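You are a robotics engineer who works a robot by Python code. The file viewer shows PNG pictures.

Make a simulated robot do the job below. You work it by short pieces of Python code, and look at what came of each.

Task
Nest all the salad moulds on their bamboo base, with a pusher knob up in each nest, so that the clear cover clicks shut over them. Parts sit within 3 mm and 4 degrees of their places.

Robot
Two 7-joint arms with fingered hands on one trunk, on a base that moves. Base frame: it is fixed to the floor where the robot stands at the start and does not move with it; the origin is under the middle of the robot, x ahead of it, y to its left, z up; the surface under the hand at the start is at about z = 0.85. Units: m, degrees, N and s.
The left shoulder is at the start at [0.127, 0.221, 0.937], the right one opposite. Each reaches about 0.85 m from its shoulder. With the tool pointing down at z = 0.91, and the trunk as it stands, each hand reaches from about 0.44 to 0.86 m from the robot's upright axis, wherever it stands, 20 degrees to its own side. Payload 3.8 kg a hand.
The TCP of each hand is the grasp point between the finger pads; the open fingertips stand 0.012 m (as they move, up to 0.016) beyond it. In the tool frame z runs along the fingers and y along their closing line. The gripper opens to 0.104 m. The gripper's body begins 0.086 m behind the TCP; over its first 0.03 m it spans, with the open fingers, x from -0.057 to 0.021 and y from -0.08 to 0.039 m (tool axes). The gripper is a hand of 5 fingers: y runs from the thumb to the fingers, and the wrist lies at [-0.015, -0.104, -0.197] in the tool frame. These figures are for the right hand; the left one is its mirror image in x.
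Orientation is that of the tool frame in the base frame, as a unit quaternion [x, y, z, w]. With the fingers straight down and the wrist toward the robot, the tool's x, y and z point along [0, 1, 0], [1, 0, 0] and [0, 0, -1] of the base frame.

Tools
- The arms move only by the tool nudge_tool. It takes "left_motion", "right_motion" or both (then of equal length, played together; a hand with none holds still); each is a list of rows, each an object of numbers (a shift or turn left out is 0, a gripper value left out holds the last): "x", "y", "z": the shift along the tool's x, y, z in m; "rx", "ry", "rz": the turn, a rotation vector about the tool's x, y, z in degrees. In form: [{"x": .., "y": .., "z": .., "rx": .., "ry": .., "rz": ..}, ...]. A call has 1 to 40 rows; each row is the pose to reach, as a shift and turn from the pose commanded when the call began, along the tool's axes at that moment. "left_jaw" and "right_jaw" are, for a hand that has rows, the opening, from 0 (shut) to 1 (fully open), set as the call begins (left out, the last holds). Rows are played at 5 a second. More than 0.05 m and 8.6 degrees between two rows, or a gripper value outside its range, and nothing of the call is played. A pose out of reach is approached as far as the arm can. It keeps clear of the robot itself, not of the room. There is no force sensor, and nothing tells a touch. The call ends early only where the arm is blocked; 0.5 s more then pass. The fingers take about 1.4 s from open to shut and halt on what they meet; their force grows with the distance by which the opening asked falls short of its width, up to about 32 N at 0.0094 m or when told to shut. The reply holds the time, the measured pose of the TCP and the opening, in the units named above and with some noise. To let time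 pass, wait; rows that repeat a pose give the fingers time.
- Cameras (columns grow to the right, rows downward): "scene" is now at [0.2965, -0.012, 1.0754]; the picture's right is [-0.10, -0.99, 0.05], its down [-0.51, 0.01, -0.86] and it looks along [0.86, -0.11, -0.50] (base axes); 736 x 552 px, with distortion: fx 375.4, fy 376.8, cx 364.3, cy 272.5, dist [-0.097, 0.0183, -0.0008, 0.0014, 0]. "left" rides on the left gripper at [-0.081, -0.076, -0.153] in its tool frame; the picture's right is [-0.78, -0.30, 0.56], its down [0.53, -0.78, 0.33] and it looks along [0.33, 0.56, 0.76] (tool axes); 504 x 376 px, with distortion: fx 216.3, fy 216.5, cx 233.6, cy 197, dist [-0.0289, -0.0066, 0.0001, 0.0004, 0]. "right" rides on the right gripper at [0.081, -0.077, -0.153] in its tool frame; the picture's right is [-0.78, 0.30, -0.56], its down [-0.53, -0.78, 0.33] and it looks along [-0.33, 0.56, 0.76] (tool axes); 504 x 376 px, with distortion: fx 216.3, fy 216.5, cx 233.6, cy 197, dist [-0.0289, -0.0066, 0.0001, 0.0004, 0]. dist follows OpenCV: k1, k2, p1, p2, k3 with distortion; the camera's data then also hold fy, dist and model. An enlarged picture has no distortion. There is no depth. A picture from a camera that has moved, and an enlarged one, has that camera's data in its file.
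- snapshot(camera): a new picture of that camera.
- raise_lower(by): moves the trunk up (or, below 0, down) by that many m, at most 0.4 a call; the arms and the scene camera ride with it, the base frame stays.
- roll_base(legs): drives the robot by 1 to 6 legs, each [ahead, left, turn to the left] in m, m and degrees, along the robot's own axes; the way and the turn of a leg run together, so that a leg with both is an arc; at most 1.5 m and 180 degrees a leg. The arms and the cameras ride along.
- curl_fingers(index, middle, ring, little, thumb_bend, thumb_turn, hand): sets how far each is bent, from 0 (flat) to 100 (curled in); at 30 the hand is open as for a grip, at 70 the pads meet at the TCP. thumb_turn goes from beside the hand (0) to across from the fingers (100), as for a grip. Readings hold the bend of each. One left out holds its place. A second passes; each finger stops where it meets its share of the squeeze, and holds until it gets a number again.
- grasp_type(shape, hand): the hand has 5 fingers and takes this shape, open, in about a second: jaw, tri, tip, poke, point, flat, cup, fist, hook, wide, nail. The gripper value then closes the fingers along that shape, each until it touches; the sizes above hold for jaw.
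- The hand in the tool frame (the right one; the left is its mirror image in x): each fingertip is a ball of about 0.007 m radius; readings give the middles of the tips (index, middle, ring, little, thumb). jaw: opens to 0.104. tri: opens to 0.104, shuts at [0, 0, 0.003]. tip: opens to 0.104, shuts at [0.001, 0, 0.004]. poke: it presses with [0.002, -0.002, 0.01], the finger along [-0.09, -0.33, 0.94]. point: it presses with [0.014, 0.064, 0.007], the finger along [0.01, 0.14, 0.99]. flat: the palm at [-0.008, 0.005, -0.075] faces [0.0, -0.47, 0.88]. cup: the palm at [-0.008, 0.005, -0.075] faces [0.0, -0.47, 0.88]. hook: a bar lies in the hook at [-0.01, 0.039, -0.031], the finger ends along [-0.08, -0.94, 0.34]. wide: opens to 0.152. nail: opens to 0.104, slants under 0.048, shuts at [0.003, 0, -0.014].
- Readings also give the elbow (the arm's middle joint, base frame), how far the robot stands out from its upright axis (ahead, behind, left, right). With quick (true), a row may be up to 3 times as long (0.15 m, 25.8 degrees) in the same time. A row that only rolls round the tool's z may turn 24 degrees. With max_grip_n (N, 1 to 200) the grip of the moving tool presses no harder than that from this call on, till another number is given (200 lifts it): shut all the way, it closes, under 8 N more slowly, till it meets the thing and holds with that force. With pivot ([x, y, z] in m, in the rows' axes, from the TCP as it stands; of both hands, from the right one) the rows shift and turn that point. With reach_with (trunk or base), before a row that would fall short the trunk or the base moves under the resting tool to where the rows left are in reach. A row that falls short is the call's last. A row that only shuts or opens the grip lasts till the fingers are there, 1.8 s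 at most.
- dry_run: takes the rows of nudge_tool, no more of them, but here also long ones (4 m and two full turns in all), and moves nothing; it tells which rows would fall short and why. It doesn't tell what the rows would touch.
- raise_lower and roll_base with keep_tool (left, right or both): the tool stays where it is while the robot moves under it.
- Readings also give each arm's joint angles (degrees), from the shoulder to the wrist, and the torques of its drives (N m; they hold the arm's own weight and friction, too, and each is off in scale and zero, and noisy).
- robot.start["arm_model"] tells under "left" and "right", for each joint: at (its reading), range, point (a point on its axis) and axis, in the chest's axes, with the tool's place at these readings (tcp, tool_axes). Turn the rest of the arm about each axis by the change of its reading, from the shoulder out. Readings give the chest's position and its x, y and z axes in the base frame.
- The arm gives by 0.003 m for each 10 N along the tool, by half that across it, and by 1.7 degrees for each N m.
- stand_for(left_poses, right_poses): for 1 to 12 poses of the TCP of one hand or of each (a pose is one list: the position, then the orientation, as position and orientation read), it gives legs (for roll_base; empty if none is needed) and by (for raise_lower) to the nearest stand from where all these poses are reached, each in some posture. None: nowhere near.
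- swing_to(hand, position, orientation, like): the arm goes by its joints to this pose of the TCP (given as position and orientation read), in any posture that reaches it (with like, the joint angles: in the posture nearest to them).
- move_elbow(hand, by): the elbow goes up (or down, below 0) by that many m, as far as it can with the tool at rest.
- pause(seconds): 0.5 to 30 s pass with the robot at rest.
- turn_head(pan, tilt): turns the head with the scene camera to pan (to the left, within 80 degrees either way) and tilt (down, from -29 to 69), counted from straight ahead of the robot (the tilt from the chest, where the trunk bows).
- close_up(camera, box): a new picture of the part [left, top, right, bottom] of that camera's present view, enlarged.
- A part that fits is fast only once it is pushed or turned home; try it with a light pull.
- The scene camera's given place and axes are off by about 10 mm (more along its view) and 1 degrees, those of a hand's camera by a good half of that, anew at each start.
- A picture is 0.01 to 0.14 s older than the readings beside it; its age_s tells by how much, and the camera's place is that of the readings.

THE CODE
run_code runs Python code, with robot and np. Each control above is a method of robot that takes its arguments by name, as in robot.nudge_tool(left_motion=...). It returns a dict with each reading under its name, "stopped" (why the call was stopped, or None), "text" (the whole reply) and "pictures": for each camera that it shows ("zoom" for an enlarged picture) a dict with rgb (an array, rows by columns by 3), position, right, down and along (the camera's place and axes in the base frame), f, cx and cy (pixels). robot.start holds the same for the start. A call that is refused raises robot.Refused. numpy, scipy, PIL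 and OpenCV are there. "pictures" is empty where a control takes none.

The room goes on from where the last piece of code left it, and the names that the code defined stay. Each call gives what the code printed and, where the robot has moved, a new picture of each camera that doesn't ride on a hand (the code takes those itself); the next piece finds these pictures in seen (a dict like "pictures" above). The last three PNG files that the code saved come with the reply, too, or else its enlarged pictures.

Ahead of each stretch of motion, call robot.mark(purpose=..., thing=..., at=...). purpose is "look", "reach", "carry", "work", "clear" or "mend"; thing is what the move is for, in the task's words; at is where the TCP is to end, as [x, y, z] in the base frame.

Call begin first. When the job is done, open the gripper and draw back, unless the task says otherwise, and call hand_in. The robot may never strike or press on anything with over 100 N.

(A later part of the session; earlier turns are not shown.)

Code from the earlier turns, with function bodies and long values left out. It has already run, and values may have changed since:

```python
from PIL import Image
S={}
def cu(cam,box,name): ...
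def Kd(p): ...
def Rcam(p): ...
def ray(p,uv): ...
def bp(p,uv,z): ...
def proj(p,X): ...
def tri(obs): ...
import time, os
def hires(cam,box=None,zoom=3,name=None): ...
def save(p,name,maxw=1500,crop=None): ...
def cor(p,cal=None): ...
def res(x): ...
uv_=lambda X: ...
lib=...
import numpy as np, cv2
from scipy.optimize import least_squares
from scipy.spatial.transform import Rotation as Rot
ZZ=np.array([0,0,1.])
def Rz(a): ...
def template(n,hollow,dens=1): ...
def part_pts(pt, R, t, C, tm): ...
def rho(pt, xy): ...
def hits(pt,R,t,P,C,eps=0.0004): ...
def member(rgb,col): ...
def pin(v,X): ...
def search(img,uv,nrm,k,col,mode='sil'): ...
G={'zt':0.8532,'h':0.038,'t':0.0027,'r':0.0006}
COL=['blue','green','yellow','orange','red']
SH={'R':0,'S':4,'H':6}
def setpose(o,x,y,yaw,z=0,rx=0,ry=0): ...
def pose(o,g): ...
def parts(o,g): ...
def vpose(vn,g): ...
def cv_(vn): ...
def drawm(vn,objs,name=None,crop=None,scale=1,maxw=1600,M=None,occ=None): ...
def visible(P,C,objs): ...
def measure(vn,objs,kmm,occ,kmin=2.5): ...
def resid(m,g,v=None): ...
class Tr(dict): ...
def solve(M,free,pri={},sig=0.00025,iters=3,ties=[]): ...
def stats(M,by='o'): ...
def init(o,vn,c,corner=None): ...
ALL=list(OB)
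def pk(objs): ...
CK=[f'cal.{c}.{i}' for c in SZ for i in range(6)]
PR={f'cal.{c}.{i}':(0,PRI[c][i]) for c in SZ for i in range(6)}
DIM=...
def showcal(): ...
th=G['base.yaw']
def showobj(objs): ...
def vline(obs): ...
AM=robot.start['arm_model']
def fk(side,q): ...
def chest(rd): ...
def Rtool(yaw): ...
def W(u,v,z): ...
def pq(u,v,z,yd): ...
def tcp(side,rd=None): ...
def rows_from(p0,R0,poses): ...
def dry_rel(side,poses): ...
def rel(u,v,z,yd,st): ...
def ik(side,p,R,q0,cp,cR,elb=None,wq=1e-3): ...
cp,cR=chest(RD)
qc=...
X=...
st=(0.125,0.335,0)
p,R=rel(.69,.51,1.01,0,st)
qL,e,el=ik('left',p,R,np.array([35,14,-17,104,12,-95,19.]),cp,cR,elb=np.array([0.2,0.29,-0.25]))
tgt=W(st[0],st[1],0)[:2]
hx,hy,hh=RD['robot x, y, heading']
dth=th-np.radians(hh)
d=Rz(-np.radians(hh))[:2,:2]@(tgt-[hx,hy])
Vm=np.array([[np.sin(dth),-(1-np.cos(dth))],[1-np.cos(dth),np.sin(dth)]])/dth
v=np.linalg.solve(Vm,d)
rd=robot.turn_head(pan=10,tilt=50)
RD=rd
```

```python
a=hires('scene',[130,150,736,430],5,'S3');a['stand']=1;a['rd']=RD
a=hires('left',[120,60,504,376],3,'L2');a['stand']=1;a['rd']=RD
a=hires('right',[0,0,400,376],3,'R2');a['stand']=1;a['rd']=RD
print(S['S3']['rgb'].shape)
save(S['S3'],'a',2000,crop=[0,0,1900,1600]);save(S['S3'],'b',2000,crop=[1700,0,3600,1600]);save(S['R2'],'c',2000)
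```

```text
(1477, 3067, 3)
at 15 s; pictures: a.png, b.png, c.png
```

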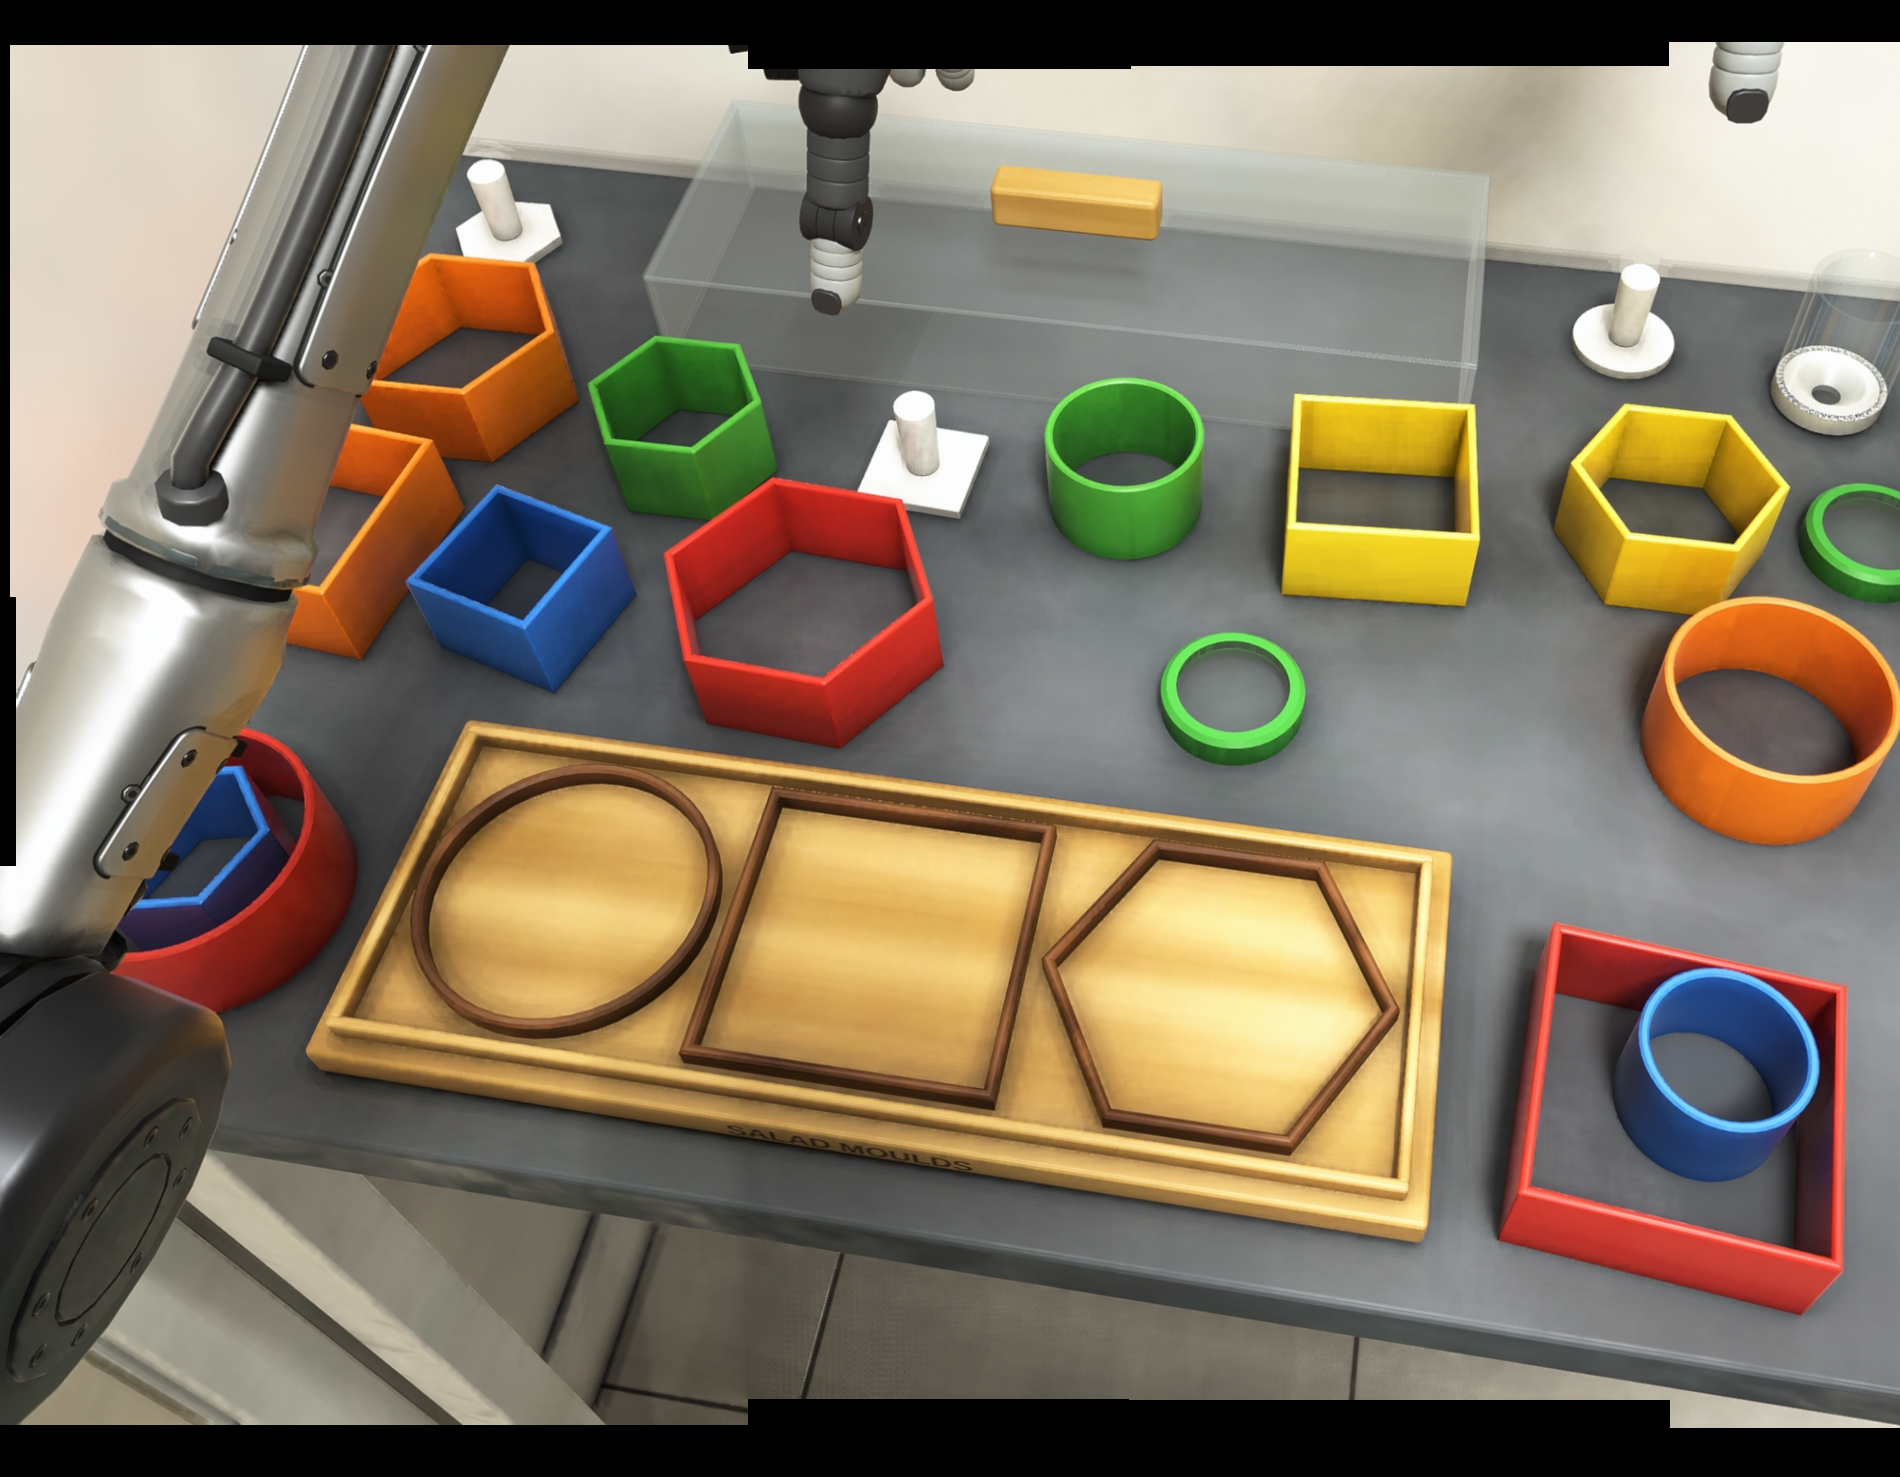

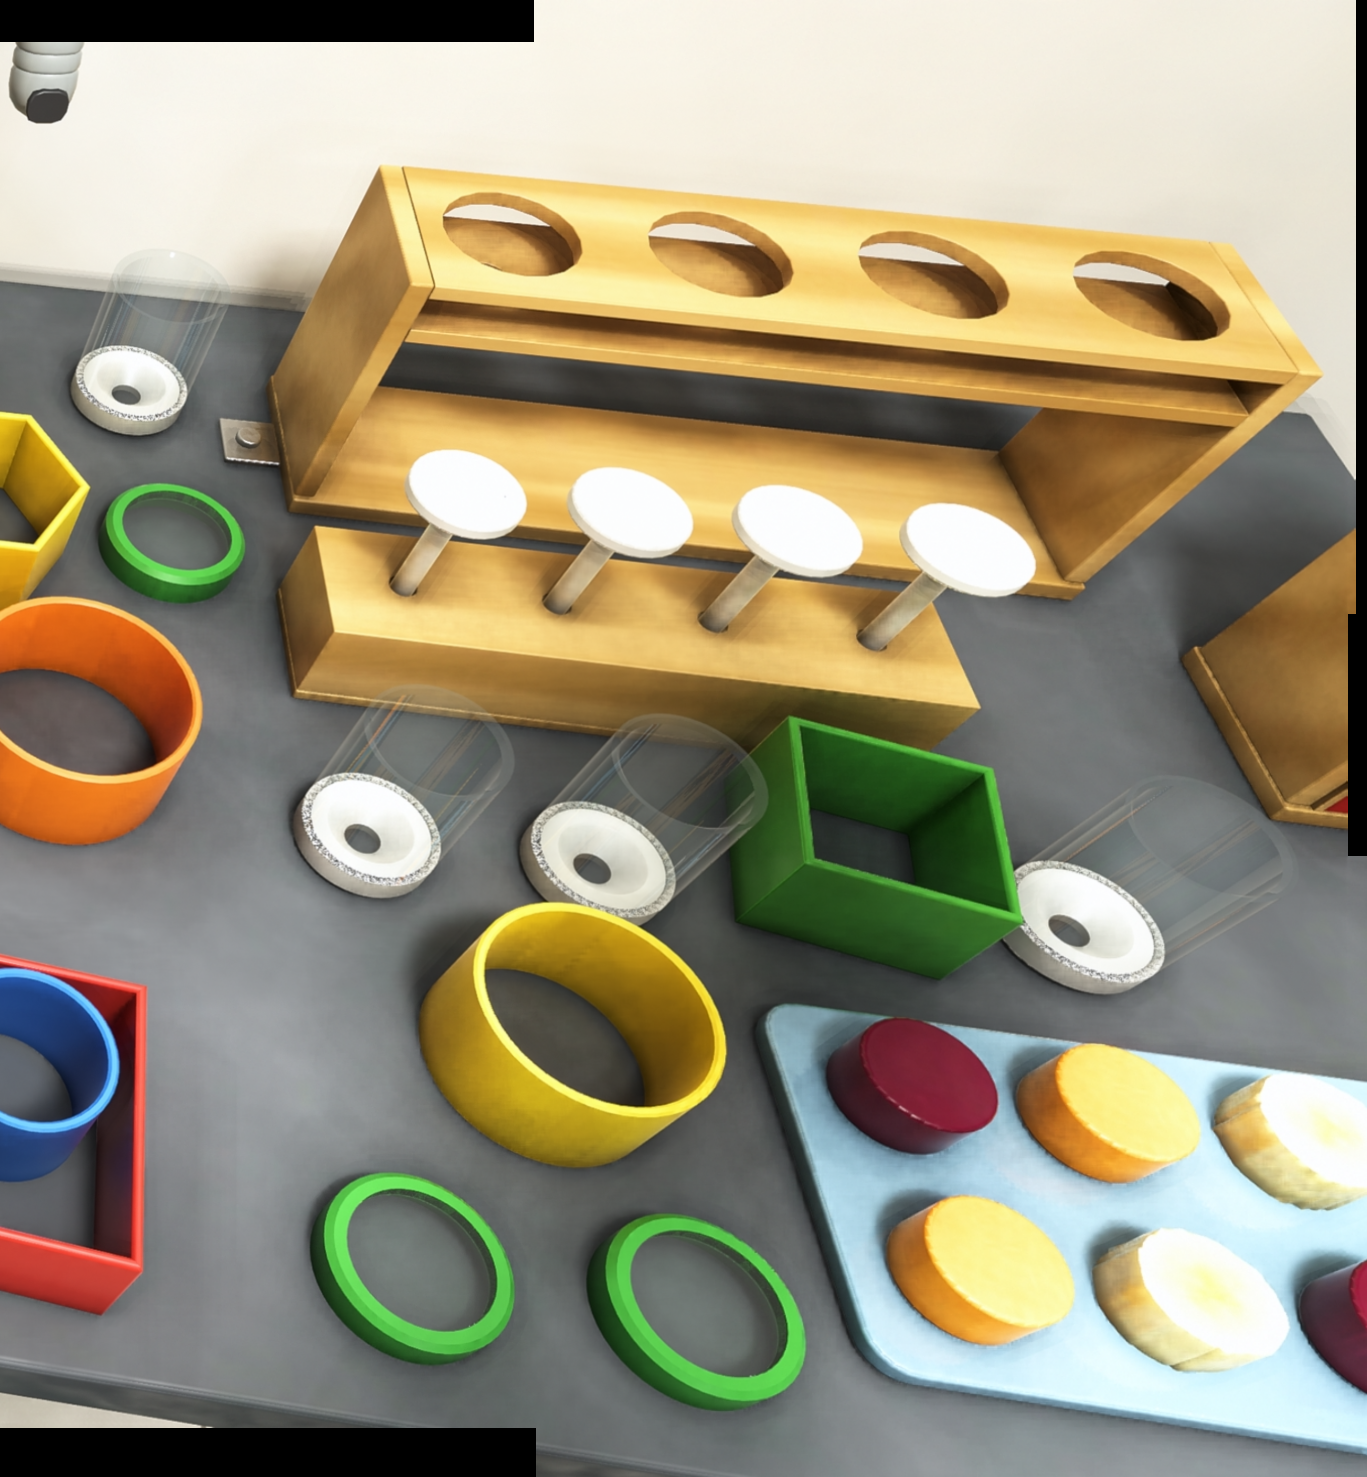

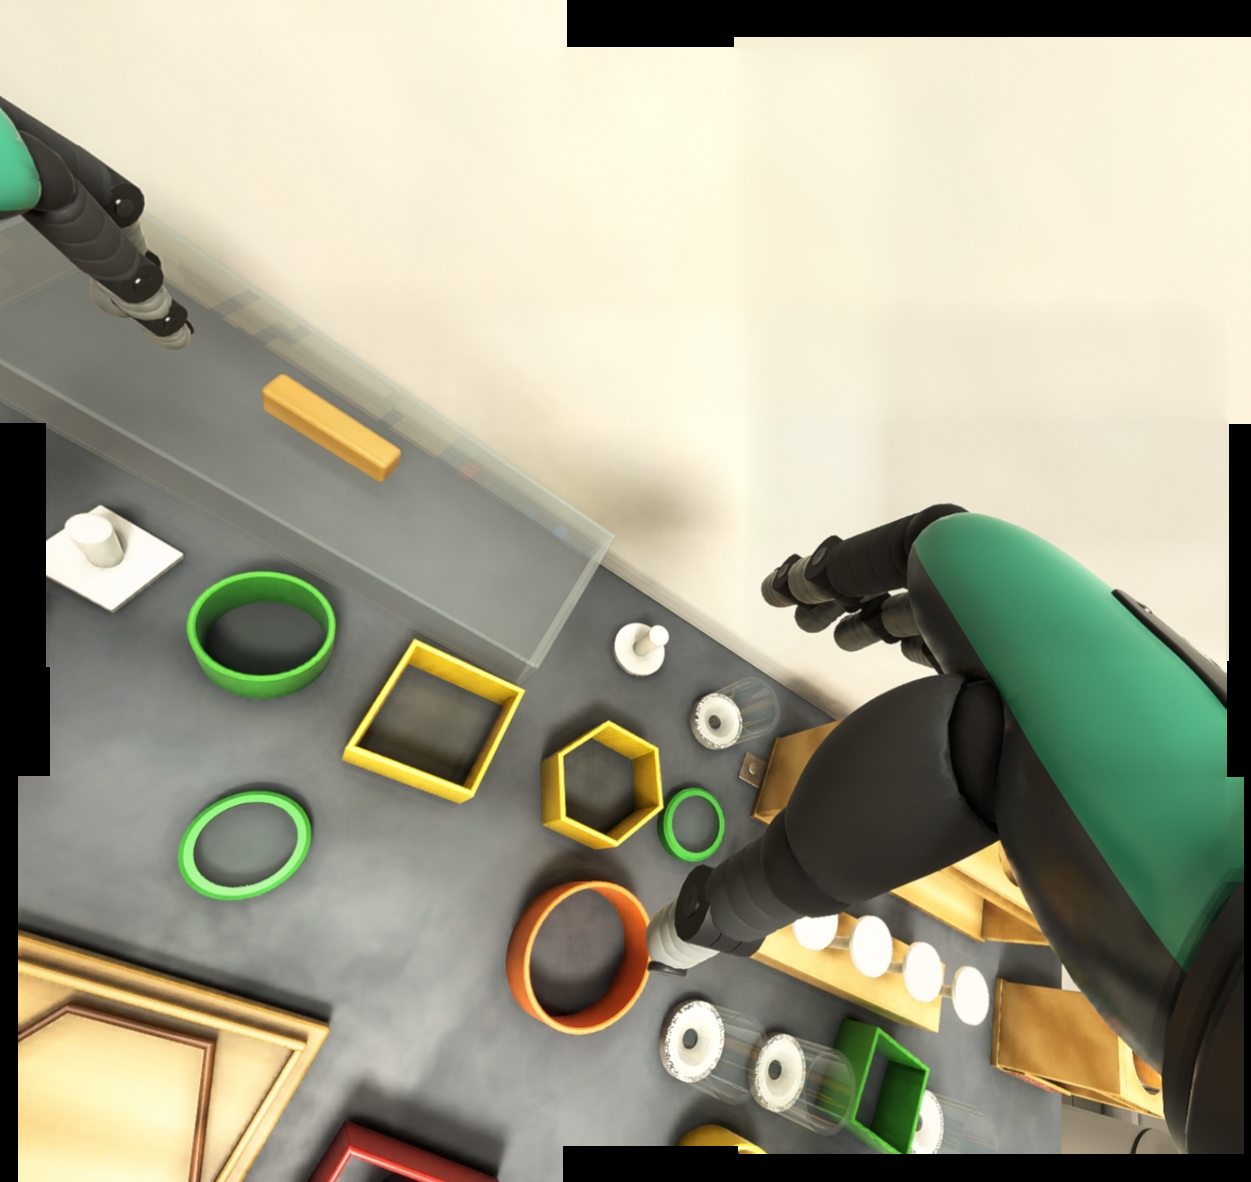

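```python
def hs(rgb):
    r,g,b=[rgb[...,i].astype(float)+1e-3 for i in range(3)];mx=np.maximum(np.maximum(r,g),b);mn=np.minimum(np.minimum(r,g),b)
    return np.degrees(np.arctan2(np.sqrt(3)*(g-b),2*r-g-b)),(mx-mn)/mx,mx
def prof(vn,x,y0,y1,stp=2):
    a=S[vn]['rgb'][y0:y1:stp,x-1:x+2].mean(1);h,s,m=hs(a);print(vn,x,y0,' '.join(f'{a:.0f}/{b*100:.0f}/{c:.0f}' for a,b,c in zip(h,s,m)))
prof('S3',900,790,850);prof('S3',850,1050,1110);prof('S3',1380,385,420);prof('S3',1380,515,545);prof('S3',1380,590,612)
prof('L0',780,190,215);prof('L0',830,255,285);prof('L0',830,325,345);prof('R2',460,650,680);prof('L0',570,600,635);prof('R0',260,630,670)
prof('S3',1760,590,615);prof('L0',1300,45,80)
im=S['S3']['rgb'];Image.fromarray(np.hstack([cv2.resize(im[770:920,950:1180],None,fx=4,fy=4,interpolation=cv2.INTER_CUBIC),cv2.resize(im[1100:1250,1230:1460],None,fx=4,fy=4,interpolation=cv2.INTER_CUBIC)])).save('a.png')
```

```text
S3 900 790 40/52/222 35/61/158 33/69/99 31/66/95 30/65/96 31/65/93 32/67/95 27/60/138 25/60/158 25/58/172 25/58/167 25/67/131 24/73/98 24/70/86 23/70/78 24/69/71 29/79/66 34/53/160 36/55/196 37/55/203 37/54/208 38/55/213 39/53/225 40/52/230 40/51/236 41/50/238 42/49/241 42/50/242 42/49/243 42/48/244
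S3 850 1050 36/59/192 35/58/191 35/59/186 35/58/187 35/58/182 35/58/180 36/57/179 36/56/177 36/56/172 31/54/143 24/69/93 22/55/112 22/53/115 22/59/88 23/63/68 26/79/47 29/72/49 28/73/47 28/76/48 31/63/74 35/52/108 34/54/110 36/61/131 40/54/209 41/52/229 41/51/228 41/52/223 40/54/211 37/58/178 35/65/128
S3 1380 385 114/4/138 106/4/136 90/4/135 86/4/137 79/4/137 63/5/137 54/19/141 58/38/230 60/35/253 59/45/254 54/76/247 51/89/237 50/90/236 50/90/236 50/90/235 50/90/232 50/89/230 49/90/227
S3 1380 515 55/16/89 56/15/89 52/16/89 49/16/88 44/19/88 47/28/88 58/48/158 60/41/250 60/30/254 59/53/253 55/78/243 53/84/245 53/85/245 52/85/243 53/85/243
S3 1380 590 50/86/211 50/86/204 49/87/202 49/87/193 48/85/186 47/74/124 55/15/82 161/3/88 180/2/96 171/2/102 142/2/107
L0 780 190 47/9/125 48/14/127 53/28/145 54/35/203 53/43/226 51/61/222 49/83/211 49/90/211 48/91/211 48/92/210 48/92/209 48/92/208 47/92/205
L0 830 255 43/19/80 42/20/83 43/22/85 42/25/90 48/35/94 51/36/143 53/33/213 53/42/226 53/61/222 51/81/213 51/86/216 50/86/217 50/87/215 50/88/215 50/88/215
L0 830 325 47/89/181 46/90/177 46/90/172 46/90/169 46/87/163 45/77/137 43/59/81 41/17/73 38/7/81 36/7/87
R2 460 650 50/14/118 50/16/104 47/15/100 45/21/80 50/45/87 56/48/200 59/40/254 58/44/254 50/76/237 48/84/239 48/85/236 48/84/235 48/84/232 48/84/227 47/84/220
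L0 570 600 47/36/212 47/35/230 39/41/215 34/66/133 30/70/104 30/70/100 26/70/127 25/58/182 25/57/181 24/72/125 23/77/97 22/75/87 24/80/80 33/67/124 38/53/210 38/55/215 40/53/220 42/48/227
R0 260 630 52/39/249 53/38/249 53/38/250 52/39/250 52/39/250 51/40/250 42/45/218 27/65/151 24/50/192 23/53/169 23/75/104 23/74/86 24/73/80 28/79/79 36/54/181 39/52/234 40/52/241 43/50/243 44/49/246 46/47/249
S3 1760 590 27/8/99 25/9/100 24/19/104 37/45/172 41/56/249 41/55/252 37/56/255 26/86/230 24/90/240 24/91/237 24/91/234 24/91/231 23/91/229
L0 1300 45 97/70/49 91/72/48 68/87/45 44/84/90 36/68/178 34/62/214 30/61/222 24/77/192 21/93/176 20/93/180 20/93/179 20/93/178 20/93/177 20/93/176 20/93/176 20/93/176 20/93/174 20/93/174
at 15 s; pictures: a.png
```

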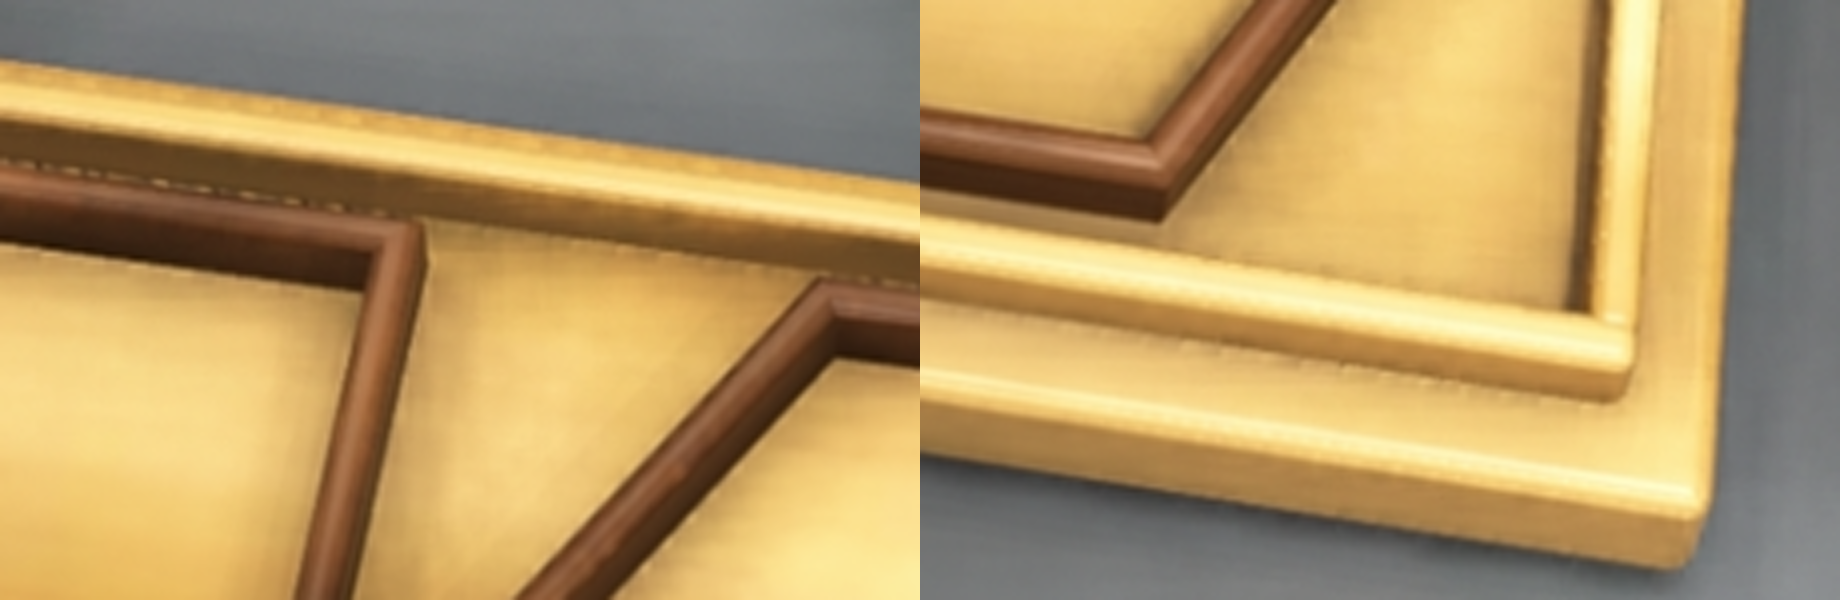

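```python
def member(rgb,col,len_=False):
    h,s,mx=hs(rgb)
    def band(x,a,b,w): return np.clip((x-a)/w+.5,0,1)*np.clip((b-x)/w+.5,0,1)
    if col=='red': return band(h,-25,12,6)*band(s,.3 if len_ else .38,2,.15)
    if col=='orange': return np.maximum(band(h,13,35,4)*band(s,.70,2,.08)*band(mx,70,999,20),band(h,15,45,4)*band(s,.42,2,.1)*band(mx,170,999,20)*len_)
    if col=='yellow': return np.maximum(band(h,42,66,4)*band(s,.68,2,.08),band(h,48,68,4)*band(s,.24,2,.08)*band(mx,175,999,20)*len_)
    if col=='green': return band(h,80,150,10)*band(s,.28 if len_ else .35,2,.15)
    if col=='blue': return band(h,-175,-110,10)*band(s,.3 if len_ else .42,2,.15)
    if col=='white': return band(s,-1,.2,.08)*band(mx,150,999,30)
    if col=='brown': return band(h,8,30.5,3)*band(s,.42,2,.1)*band(mx,25,205,20)
    if col=='wood': return band(h,26,58,6)*band(s,.25,2,.1)*band(mx,90,999,30)
    return np.ones_like(h)
def search(img,uv,nrm,k,col,top):
    st=0.5 if k<14 else 1.0
    s=np.arange(-np.ceil(k)-4,np.ceil(k)+4.01,st);tg=np.c_[-nrm[:,1],nrm[:,0]]
    prof=0
    for o in (-2,-1,0,1,2):
        q=uv[:,None,:]+s[None,:,None]*nrm[:,None,:]+o*0.8*tg[:,None,:]
        prof=prof+cv2.remap(img,q[...,0].astype(np.float32),q[...,1].astype(np.float32),cv2.INTER_LINEAR,borderMode=cv2.BORDER_CONSTANT).astype(np.float32)/5
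    valid=prof.sum(-1).min(1)>3
    j=int(round(1/st));J=int(round(2.5/st))
    g=np.zeros(prof.shape[:2]);g[:,j:-j]=np.linalg.norm(prof[:,2*j:]-prof[:,:-2*j],axis=-1)
    m=member(prof,col);mi=np.roll(m,J,1);mo=np.roll(m,-J,1)
    if col=='any': sc=g.copy()
    elif col=='white':
        lum=prof.mean(-1);sc=g*mi*np.clip((np.roll(lum,J,1)-np.roll(lum,-J,1))/25,0,1)*(1-.8*mo)
        sat=(prof.max(-1)-prof.min(-1));sc=np.maximum(sc,g*mi*np.clip((np.roll(sat,-J,1)-np.roll(sat,J,1))/40,0,1))
    else:
        sc=g*mi*(1-mo)
        if col in COL:
            ml=member(prof,col,True);li=np.roll(ml,J,1);lo=np.roll(ml,-J,1)
            sc=np.where(top[:,None],g*li*(1-mo)*(1-mi*lo)*(1-.5*lo),sc)
    pk=(g>=np.roll(g,1,1))&(g>=np.roll(g,-1,1))
    sc=np.minimum(sc,120)*pk*(abs(s)<=k)*(1-0.5*(s/k)**2)
    i=sc.argmax(1);ar=np.arange(len(i));best=sc[ar,i]
    i=np.clip(i,j+1,len(s)-j-2)
    a,b,c=g[ar,i-j],g[ar,i],g[ar,i+j];den=a-2*b+c
    d=s[i]+np.clip(np.where(den<-1e-6,0.5*(a-c)/np.where(den<-1e-6,den,-1),0),-.7,.7)
    return d,valid&(best>(14 if col!='any' else 5)),best
def measure(vn,objs,kmm,occ,kmin=2.0):
    v=vpose(vn,G);img=S[vn]['rgb'];H,W_=img.shape[:2];out=[]
    for o in objs:
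        R,t=pose(o,G)
        for ip,pt in enumerate(parts(o,G)):
            if pt['col'] is None: continue
            tm=template(pt['n'],bool(pt.get('t')),pt.get('dens',1));P,ns,T,sil,cre=part_pts(pt,R,t,v[1],tm)
            uv,z=pin(v,P);ok=(sil|(cre if pt.get('clear') else False))&(z>0.03)&(uv[:,0]>5)&(uv[:,1]>5)&(uv[:,0]<W_-5)&(uv[:,1]<H-5)
            if pt.get('nobottom') or pt.get('clear'): ok&=tm[:,3]>0
            if pt.get('nest'): ok&=tm[:,13]==0
            if not ok.any(): continue
            ok[ok]=visible(P[ok]+ns[ok]*0.0002,v[1],occ)
            if ok.sum()<3: continue
            P,ns,T,uv,z,tm=P[ok],ns[ok],T[ok],uv[ok],z[ok],tm[ok]
            tg=pin(v,P+T*1e-4)[0]-uv;tg/=np.linalg.norm(tg,axis=1)[:,None];nr=np.c_[-tg[:,1],tg[:,0]]
            dn=((pin(v,P+ns*1e-4)[0]-uv)*nr).sum(1)/1e-4;nr*=np.sign(dn)[:,None];ppm=abs(dn)
            k=max(kmin,kmm*1e-3*np.median(ppm))
            d,g,b=search(img,uv,nr,k,pt['col'],tm[:,3]==1)
            if g.sum()<3: continue
            out.append(dict(v=vn,o=o,ip=ip,tm=tm[g],uv=(uv+nr*d[:,None])[g],nr=nr[g],ppm=ppm[g],n0=len(g),w=np.where(tm[g,3]==0,0.8,1.0)*(0.3 if pt['col']=='any' else 0.5 if pt['col'] in('white','wood') else 1)))
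    return out
lib=lib.replace("r=pt.get('r',0.0006)\n    cc=P-r*m","r=np.where(tm[:,3:4]==0,pt.get('rb',pt.get('r',0.0006)),pt.get('r',0.0006))\n    cc=P-r*m")
src=lib[lib.index('def part_pts'):lib.index('def rho')];exec(src)
G.update(rn=0.0012,nt=0.004,nH=0.006,bH=0.015,rw=0.0012,rp=0.0006,rk=0.001,rb=0.0006)
def parts(o,g):
    o=o.split('@')[0]
    if o=='base':
        L=[dict(n=4,a=g['bW'],b=g['bL'],z=0,h=g['bH'],col='wood',r=g['rw'],dens=3),dict(n=4,a=g['lW'],b=g['lL'],t=g['lt'],z=g['bH'],h=g['lH'],col=None,r=0.0012,rb=0,dens=3)]
        for s in SH: L.append(dict(n=SH[s],a=g['a.nest'+s],t=g['nt'],z=g['bH'],h=g['nH'],off=(g['nx.'+s],g['ny.'+s]),col='brown',r=g['rn'],rb=0,nest=True,dens=2))
        return L
    if o=='cover': return [dict(n=4,a=g['cW'],b=g['cL'],z=0,h=g['cH'],col='any',r=0.0003,clear=True,dens=3),dict(n=4,a=g['hW'],b=g['hL'],z=g['cH'],h=g['hH'],col='wood',r=0.0015)]
    s=o[-1]
    if o.startswith('push'): return [dict(n=SH[s],a=g['a.'+o],z=0,h=g['ph'],col='white',r=g['rp']),dict(n=0,a=g['ka'],z=g['ph'],h=g['kh']-g['ph'],col='white',r=g['rk'],nobottom=True)]
    return [dict(n=SH[s],a=g['a.'+o],t=g['t'],z=0,h=g['h'],col=o[:-1],r=g['r'],rb=g['rb'])]
G.update(lL=0.1635,lW=0.0555,lH=0.006,lt=0.004)
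VS=['S1','L0','R0','S2','L1','S3','L2','R2']
def dvk(vs): return [f'dv.{v}.{i}' for v in vs for i in range(6)]
def dvp(vs,a=0.0003,b=0.06): return {f'dv.{v}.{i}':(0,a if i<3 else np.radians(b)) for v in vs for i in range(6)}
STK=['st.1.0','st.1.1','st.1.2']
for k in STK: G[k]=0.
DIM2=[k for k in DIM if k!='bH']+['nx.H','nx.R']
t0=time.time()
for kmm,sig,full in [(8,.003,0),(6,.002,0),(4,.0015,0),(4,.001,1),(3,.0008,1),(2,.0005,1),(1.5,.0004,1),(1.2,.0003,1),(1,.0002,2),(.8,.0002,2)]:
    M=sum([measure(v,ALL,kmm,ALL) for v in VS],[])
    fr=pk(ALL)+CK+['zt']+STK+dvk(VS)+(DIM2 if full else [])+(['r','rb','rn','bH','rw'] if full>1 else [])
    sd=solve(M,fr,PR|dvp(VS)|{'st.1.0':(0,.005),'st.1.1':(0,.005),'st.1.2':(0,.01),'r':(.0006,.0003),'rb':(.0006,.0003),'rn':(.0012,.0003),'rw':(.0012,.0003)},sig,2)
    print(kmm,stats(M,'v'),round(time.time()-t0))
print(stats(M));showcal()
print({k:round(float(G[k])*1000,2) for k in DIM2+['zt','bH','r','rb','rn','rw']+STK})
for v in VS: print(v,np.array([G[f'dv.{v}.{i}']*1000 for i in range(3)]),np.degrees([G[f'dv.{v}.{i}'] for i in range(3,6)]))
showobj(ALL)
_=drawm('S3',ALL,'a',crop=[200,650,1600,1300],maxw=2000,scale=1.4);_=drawm('L2',ALL,'b')
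```

```text
8 {'S1': (2256, 0.52), 'L0': (2648, 0.44), 'R0': (2544, 0.42), 'S2': (2198, 0.46), 'L1': (2047, 0.49), 'S3': (3235, 0.35), 'L2': (1119, 0.74), 'R2': (1137, 0.69)} 4
6 {'S1': (2244, 0.51), 'L0': (2668, 0.39), 'R0': (2565, 0.38), 'S2': (2298, 0.36), 'L1': (2140, 0.31), 'S3': (3251, 0.32), 'L2': (1293, 0.37), 'R2': (1248, 0.43)} 8
4 {'S1': (2215, 0.46), 'L0': (2685, 0.37), 'R0': (2590, 0.35), 'S2': (2308, 0.33), 'L1': (2104, 0.27), 'S3': (3267, 0.31), 'L2': (1335, 0.29), 'R2': (1268, 0.36)} 12
4 {'S1': (2215, 0.25), 'L0': (2696, 0.18), 'R0': (2584, 0.15), 'S2': (2302, 0.15), 'L1': (2114, 0.17), 'S3': (3272, 0.09), 'L2': (1326, 0.18), 'R2': (1259, 0.15)} 16
3 {'S1': (2210, 0.23), 'L0': (2644, 0.18), 'R0': (2541, 0.13), 'S2': (2305, 0.15), 'L1': (2088, 0.17), 'S3': (3291, 0.09), 'L2': (1320, 0.17), 'R2': (1242, 0.11)} 20
2 {'S1': (2153, 0.21), 'L0': (2626, 0.17), 'R0': (2459, 0.12), 'S2': (2305, 0.14), 'L1': (2070, 0.15), 'S3': (3258, 0.09), 'L2': (1291, 0.13), 'R2': (1227, 0.11)} 24
1.5 {'S1': (2083, 0.19), 'L0': (2581, 0.15), 'R0': (2404, 0.11), 'S2': (2279, 0.12), 'L1': (2024, 0.13), 'S3': (3238, 0.08), 'L2': (1262, 0.11), 'R2': (1215, 0.1)} 29
1.2 {'S1': (2063, 0.18), 'L0': (2574, 0.14), 'R0': (2398, 0.1), 'S2': (2273, 0.11), 'L1': (2007, 0.13), 'S3': (3223, 0.08), 'L2': (1245, 0.09), 'R2': (1214, 0.1)} 34
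1 {'S1': (2057, 0.12), 'L0': (2574, 0.08), 'R0': (2395, 0.08), 'S2': (2266, 0.08), 'L1': (2008, 0.11), 'S3': (3219, 0.06), 'L2': (1227, 0.07), 'R2': (1213, 0.08)} 38
0.8 {'S1': (1993, 0.1), 'L0': (2559, 0.07), 'R0': (2376, 0.07), 'S2': (2263, 0.07), 'L1': (2001, 0.09), 'S3': (3210, 0.05), 'L2': (1217, 0.07), 'R2': (1210, 0.07)} 43
{'redS': (464, 0.05), 'blueR': (411, 0.05), 'orangeR': (622, 0.04), 'yellowS': (840, 0.05), 'yellowH': (734, 0.06), 'greenR': (911, 0.09), 'redH': (818, 0.06), 'greenH': (509, 0.07), 'blueS': (574, 0.07), 'orangeS': (405, 0.09), 'orangeH': (490, 0.1), 'redR': (398, 0.08), 'blueH': (205, 0.08), 'pushS': (788, 0.1), 'pushH': (528, 0.16), 'pushR': (718, 0.09), 'base': (4607, 0.05), 'cover': (2275, 0.18), 'yellowR': (229, 0.04), 'greenS': (303, 0.08)}
scene [11.1682 -1.2377  5.686 ] [ 0.005   0.2609 -0.2083] [1.7467 0.8395 0.7453]
left [-0.8857  8.324  -6.7022] [ 0.1613 -0.3814  0.3404] [0.9584 1.5898 0.8926]
right [-1.4525  0.9742 -3.8336] [ 0.0506  0.1388 -0.7085] [1.7741 0.7107 0.9856]
{'a.blueR': 25.97, 'a.greenR': 30.41, 'a.yellowR': 34.97, 'a.orangeR': 39.46, 'a.redR': 43.86, 'a.pushR': 21.49, 'a.nestR': 48.72, 'a.blueS': 26.07, 'a.greenS': 30.51, 'a.yellowS': 35.01, 'a.orangeS': 39.49, 'a.redS': 44.02, 'a.pushS': 21.25, 'a.nestS': 48.82, 'a.blueH': 26.03, 'a.greenH': 30.47, 'a.yellowH': 35.01, 'a.orangeH': 39.48, 'a.redH': 44.0, 'a.pushH': 21.37, 'a.nestH': 48.81, 'h': 38.94, 't': 3.05, 'ph': 4.35, 'ka': 7.66, 'kh': 38.36, 'bL': 172.55, 'bW': 63.49, 'nH': 7.6, 'nt': 3.67, 'ny.H': -102.83, 'ny.S': 7.1, 'ny.R': 109.98, 'cL': 169.7, 'cW': 60.65, 'cH': 45.78, 'hL': 34.53, 'hW': 8.16, 'hH': 19.62, 'nx.H': -0.04, 'nx.R': 0.01, 'zt': 851.92, 'bH': 16.32, 'r': 0.59, 'rb': 0.44, 'rn': 1.21, 'rw': 1.23, 'st.1.0': -1.21, 'st.1.1': -0.26, 'st.1.2': 0.07}
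S1 [-0.0303 -0.1038 -0.1194] [-0.0362 -0.0038  0.0126]
L0 [-0.3527 -0.0076 -0.1061] [ 0.0911 -0.0303 -0.0097]
R0 [0.0415 0.0448 0.0829] [ 0.0432 -0.0096  0.0016]
S2 [0.0344 0.1013 0.0809] [ 0.0139 -0.0134 -0.002 ]
L1 [0.6388 0.3111 0.6012] [-0.0978  0.0527  0.0338]
S3 [0.0164 0.0002 0.0421] [ 0.0223  0.0186 -0.0117]
L2 [-0.2911 -0.2568 -0.5074] [ 0.0091 -0.0279 -0.0192]
R2 [-0.0496 -0.0394 -0.0899] [-0.0424  0.0116 -0.0118]
redS [0.5176 0.0242 0.8519] [0.4685 0.2212] -4.98
blueR [0.5259 0.008  0.8519] [0.4824 0.2095] 22.6
orangeR [ 0.6441 -0.0658  0.8519] [0.62   0.1867] 22.6
yellowR [ 0.4994 -0.1632  0.8519] [0.5238 0.0413] 22.6
yellowS [0.7745 0.0343 0.8519] [0.7019 0.3292] 4.4
yellowH [ 0.7438 -0.072   0.8519] [0.7144 0.2193] 0.34
greenR [0.8128 0.1258 0.8519] [0.702  0.4285] 22.6
greenS [ 0.5359 -0.2992  0.8519] [ 0.6097 -0.0704] -11.34
redH [0.7702 0.2553 0.8519] [0.613  0.5316] -3.24
greenH [0.875  0.2921 0.8519] [0.6956 0.6059] 1.02
blueS [0.8045 0.3552 0.8519] [0.6063 0.637 ] -15.24
orangeS [0.854  0.4366 0.8519] [0.6206 0.7312] -5.35
orangeH [0.9382 0.3794 0.8519] [0.7204 0.7108] 1.39
redR [0.707  0.4616 0.8519] [0.4754 0.6978] 22.6
blueH [0.7076 0.4609 0.8519] [0.4762 0.6974] 13.74
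pushS [0.8479 0.202  0.8519] [0.7052 0.5123] -3.39
pushH [1.0358 0.3641 0.8519] [0.8164 0.7341] 2.93
pushR [ 0.853  -0.1025  0.8519] [0.8269 0.2331] 22.6
base [0.6269 0.2414 0.8519] [0.486  0.4637] 0.26
cover [0.9311 0.1193 0.8519] [0.8138 0.4679] 0.31
at 15 s; pictures: a.png, b.png
```

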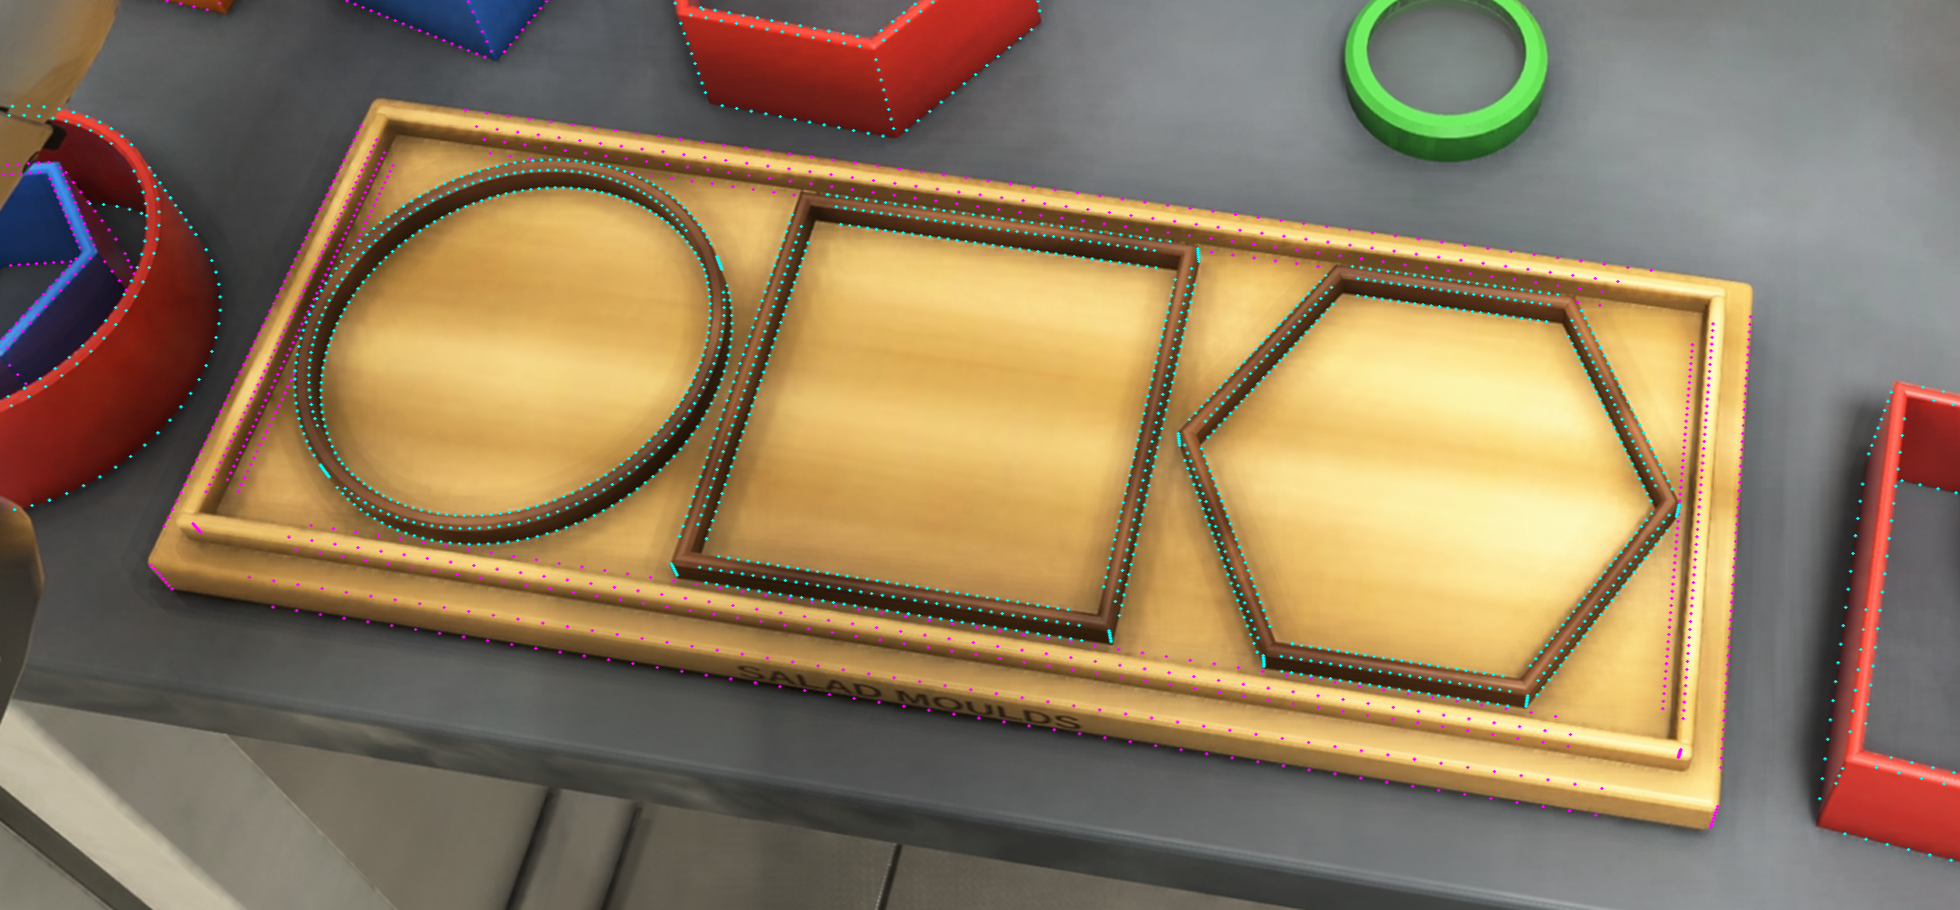

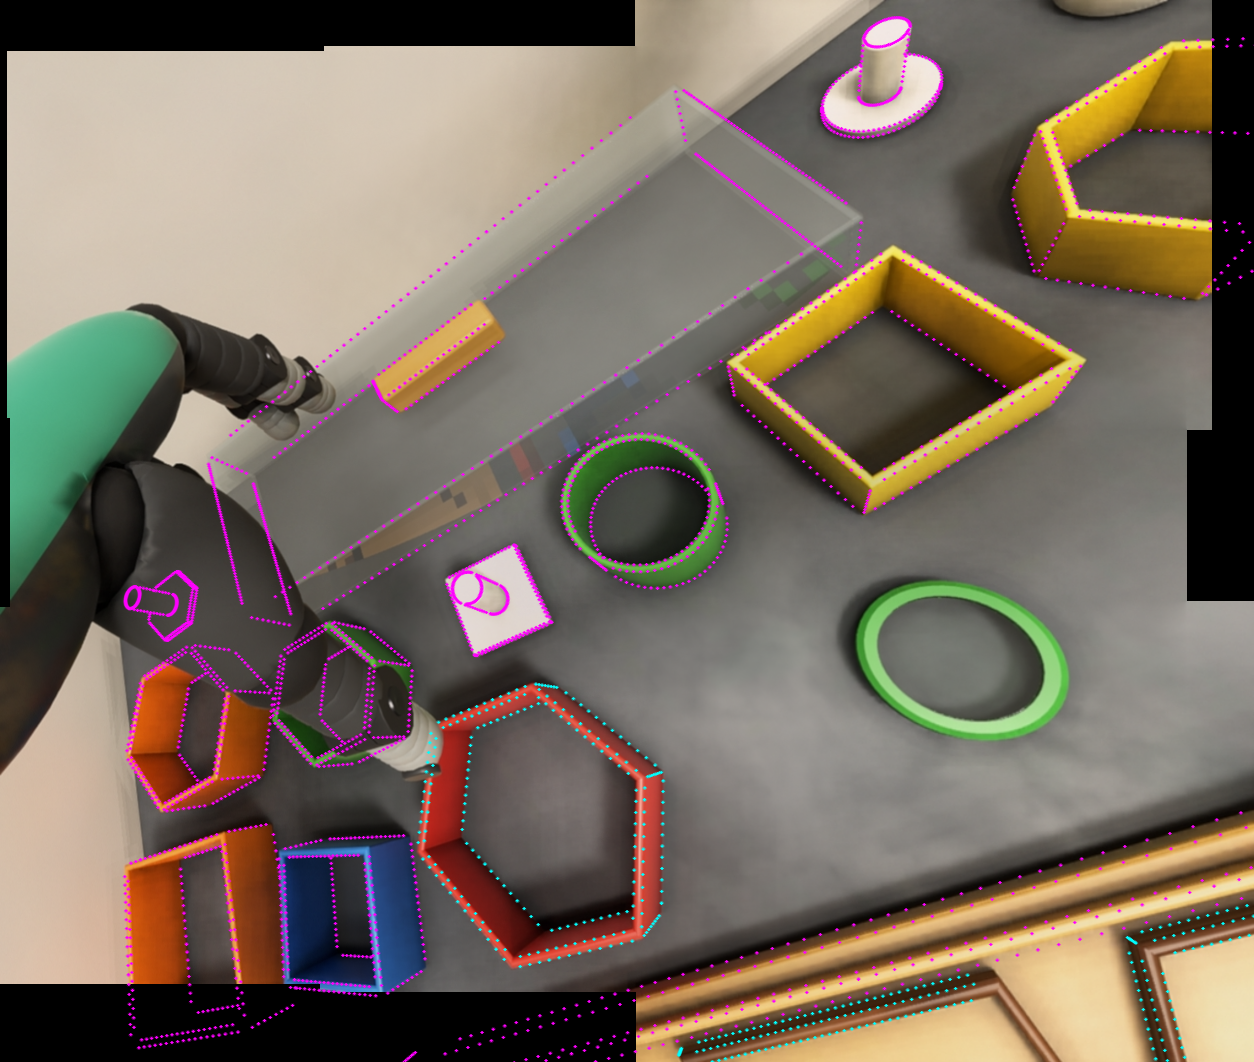

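```python
from scipy.spatial.transform import Slerp
th=G['base.yaw'];U=np.array([np.cos(th),np.sin(th),0]);Vv=np.array([-np.sin(th),np.cos(th),0]);zt=G['zt']
def wt(p):  # model frame -> readings' frame at the present stand
    Q=Rz(G['st.1.2']);c0=np.array([.65,.25,0]);return Q.T@(p-c0-np.array([G['st.1.0'],G['st.1.1'],0]))+c0
def tw(p):
    Q=Rz(G['st.1.2']);c0=np.array([.65,.25,0]);return Q@(p-c0)+c0+np.array([G['st.1.0'],G['st.1.1'],0])
def hand(side,rd=None):
    p,R=tcp(side,rd);return tw(p),Rz(G['st.1.2'])@R
def RT(yd,pitch=0): return Rtool(th+np.radians(yd))@Rot.from_rotvec([-np.radians(pitch),0,0]).as_matrix()
def yawof(R): return (np.degrees(np.arctan2(R[1,1],R[0,1])-th)+180)%360-180
def mkpath(wps,v=0.04,w=7.0,rad=0.04,n=None,nmin=2):
    # wps: list of (p,R[,speed of the leg that ends there]); rounded corners, eased timing
    P=[np.array(a[0],float) for a in wps];Rs=Rot.from_matrix([a[1] for a in wps]);sl=Slerp(np.arange(len(P)),Rs)
    L=[max(np.linalg.norm(P[i+1]-P[i]),1e-9) for i in range(len(P)-1)]
    rr=[0]+[min((rad[i-1] if np.ndim(rad) else rad),L[i-1]*.5 if i>1 else L[i-1]*.95,L[i]*.5 if i<len(L)-1 else L[i]*.95) for i in range(1,len(P)-1)]+[0]
    pts=[];ss=[]
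    for i in range(len(L)):
        a,b=rr[i]/L[i],1-rr[i+1]/L[i]
        for s in np.linspace(a,b,40): pts.append(P[i]+(P[i+1]-P[i])*s);ss.append(i+s)
        if i<len(L)-1 and rr[i+1]>0:
            A=P[i]+(P[i+1]-P[i])*b;c=rr[i+1]/L[i+1];B=P[i+1]+(P[i+2]-P[i+1])*c
            for s in np.linspace(0,1,30)[1:-1]:
                pts.append((1-s)**2*A+2*s*(1-s)*P[i+1]+s*s*B);ss.append((1-s)**2*(i+b)+2*s*(1-s)*(i+1)+s*s*(i+1+c))
    pts=np.array(pts);ss=np.clip(ss,0,len(L));RR=sl(ss)
    vs=np.array([wps[min(int(s),len(L)-1)+1][2] if len(wps[min(int(s),len(L)-1)+1])>2 else v for s in ss[:-1]])
    dl=np.linalg.norm(np.diff(pts,axis=0),axis=1);da=np.degrees((RR[:-1].inv()*RR[1:]).magnitude())
    de=np.maximum(np.maximum(dl,da*v/w),1e-9);vl=np.minimum(v,vs*de/np.maximum(dl,1e-12))
    acc=0.016;sp=np.r_[0,np.minimum(vl[1:],vl[:-1]),0]
    for i in range(1,len(sp)): sp[i]=min(sp[i],np.sqrt(sp[i-1]**2+2*acc*de[i-1]))
    for i in range(len(sp)-2,-1,-1): sp[i]=min(sp[i],np.sqrt(sp[i+1]**2+2*acc*0.7*de[i]))
    T=np.r_[0,np.cumsum(2*de/(sp[1:]+sp[:-1]+1e-12))]
    N=n or max(nmin,int(np.ceil(T[-1])));tt=np.linspace(0,T[-1],N+1)[1:]
    pp=np.array([np.interp(tt,T,pts[:,k]) for k in range(3)]).T
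    return list(zip(pp,sl(np.interp(tt,T,ss)).as_matrix()))
def report(rd,sides):
    print('t',rd['time'],'stopped:',rd['stopped'])
    for s in sides:
        p,R=hand(s,rd);print(s,'uv',uv_(p),'h %.1f'%((p[2]-G['zt'])*1000),'yaw %.2f'%yawof(R),'tilt',np.degrees([R[:,2]@U,R[:,2]@Vv]).round(2),'w',rd[s+'_width'],'elbow',uv_(np.array(rd[s+'_elbow'])).round(3),'q',rd[s+'_joint angles'])
LOG=[]
def go(left=None,right=None,jaw={},grip=None,dry=False,quiet=False,**kw):
    global RD
    D={k:x for k,x in dict(left=left,right=right).items() if x is not None};paths={}
    for s,wp in D.items(): paths[s]=mkpath([hand(s)]+wp,**kw)
    if len(D)==2:
        N=max(len(x) for x in paths.values())
        for s,wp in D.items(): paths[s]=mkpath([hand(s)]+wp,**(kw|{'n':N}))
    args={s+'_motion':rows_from(*hand(s),paths[s]) for s in D}
    for s in D:
        r=robot.dry_run(**{s+'_motion':args[s+'_motion']})
        if 'every row is in reach' not in r['text'] or dry:
            print(s,len(paths[s]),r['text'].split('\n')[0])
            if not dry: raise RuntimeError('not in reach')
    if dry: return paths
    for s,j in jaw.items(): args[s+'_jaw']=float(j)
    if grip: args['max_grip_n']=grip
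    RD=robot.nudge_tool(**args);LOG.append(RD['text'])
    if not quiet:
        report(RD,D)
        for s,wp in D.items():
            p,R=hand(s);print('  rows',len(paths[s]),'err mm',uv_(p-wp[-1][0])*1000,'deg',np.degrees(Rot.from_matrix(R@wp[-1][1].T).as_rotvec()).round(2))
    if RD['stopped']: raise RuntimeError(RD['stopped'])
    return RD
def jawto(side,j,grip=None):
    global RD
    a={side+'_motion':[{'x':0.0}],side+'_jaw':float(j)}
    if grip: a['max_grip_n']=grip
    RD=robot.nudge_tool(**a);LOG.append(RD['text']);report(RD,[side]);print('  tips',np.array(RD[side+'_fingertips'])[[0,1,4]].tolist(),RD[side+'_bend'])
def mark(purpose,thing,p): robot.mark(purpose=purpose,thing=thing,at=[float(x) for x in wt(np.array(p))])
def opos(o,hh=0): return pose(o,G)[1]+ZZ*hh
print(RT(0,10)[:,2]@U)
p=opos('pushS',0.078);mark('reach','square pusher',opos('pushS',0.036))
go(left=[(p,RT(0))],jaw={'left':0.28})
print(RD['left_fingertips'],RD['left_bend'])
def shot(cam,name,center,size=0.08,zoom=None):
    pic=robot.snapshot(camera=cam)['pictures'][cam];pic['cam']=cam
    q=cor(pic,{cam:np.array([G[f'cal.{cam}.{i}'] for i in range(6)])})
    c=wt(np.array(center));sz=np.array(size)*np.ones(3)
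    pts=[c+Rz(th)@(sz*[a,b,0])+ZZ*h for a in(-1,1) for b in(-1,1) for h in (-sz[2],sz[2])]
    uv=proj(q,pts);box=[uv[:,0].min(),uv[:,1].min(),uv[:,0].max(),uv[:,1].max()]
    a=hires(cam,box,zoom or (6 if cam=='scene' else 3.5),name);a['stand']=1;a['rd']=RD;return a
shot('left','L3',opos('pushS',0.05),[.07,.07,.05]);shot('right','R3',opos('pushS',0.10),[.08,.05,.08]);shot('scene','S4',opos('pushS',0.06),[.06,.06,.06])
_=drawm('L3',ALL,'a');save(S['R3'],'b');save(S['S4'],'c')
```

```text
0.1736481776669303
t 16.6 stopped: None
left uv [0.7057 0.5086 0.9288] h 76.9 yaw 0.07 tilt [-0.25  0.03] w 0.0321 elbow [0.308 0.613 1.011] q [28.2, 12.9, -15.0, 94.2, 8.9, -80.2, 16.7]
  rows 5 err mm [-1.7949 -0.441  -1.122 ] deg [0.13 0.22 0.07]
[[-0.0087, 0.0215, 0.0038], [0.0093, 0.0224, 0.004], [0.0244, -0.0075, -0.0548], [0.0361, -0.0077, -0.0608], [0.0003, -0.0247, 0.0031]] [58.0, 58.0, 95.0, 96.0, 57.0, 100.0]
at 17 s; pictures: scene, a.png, b.png, c.png
```

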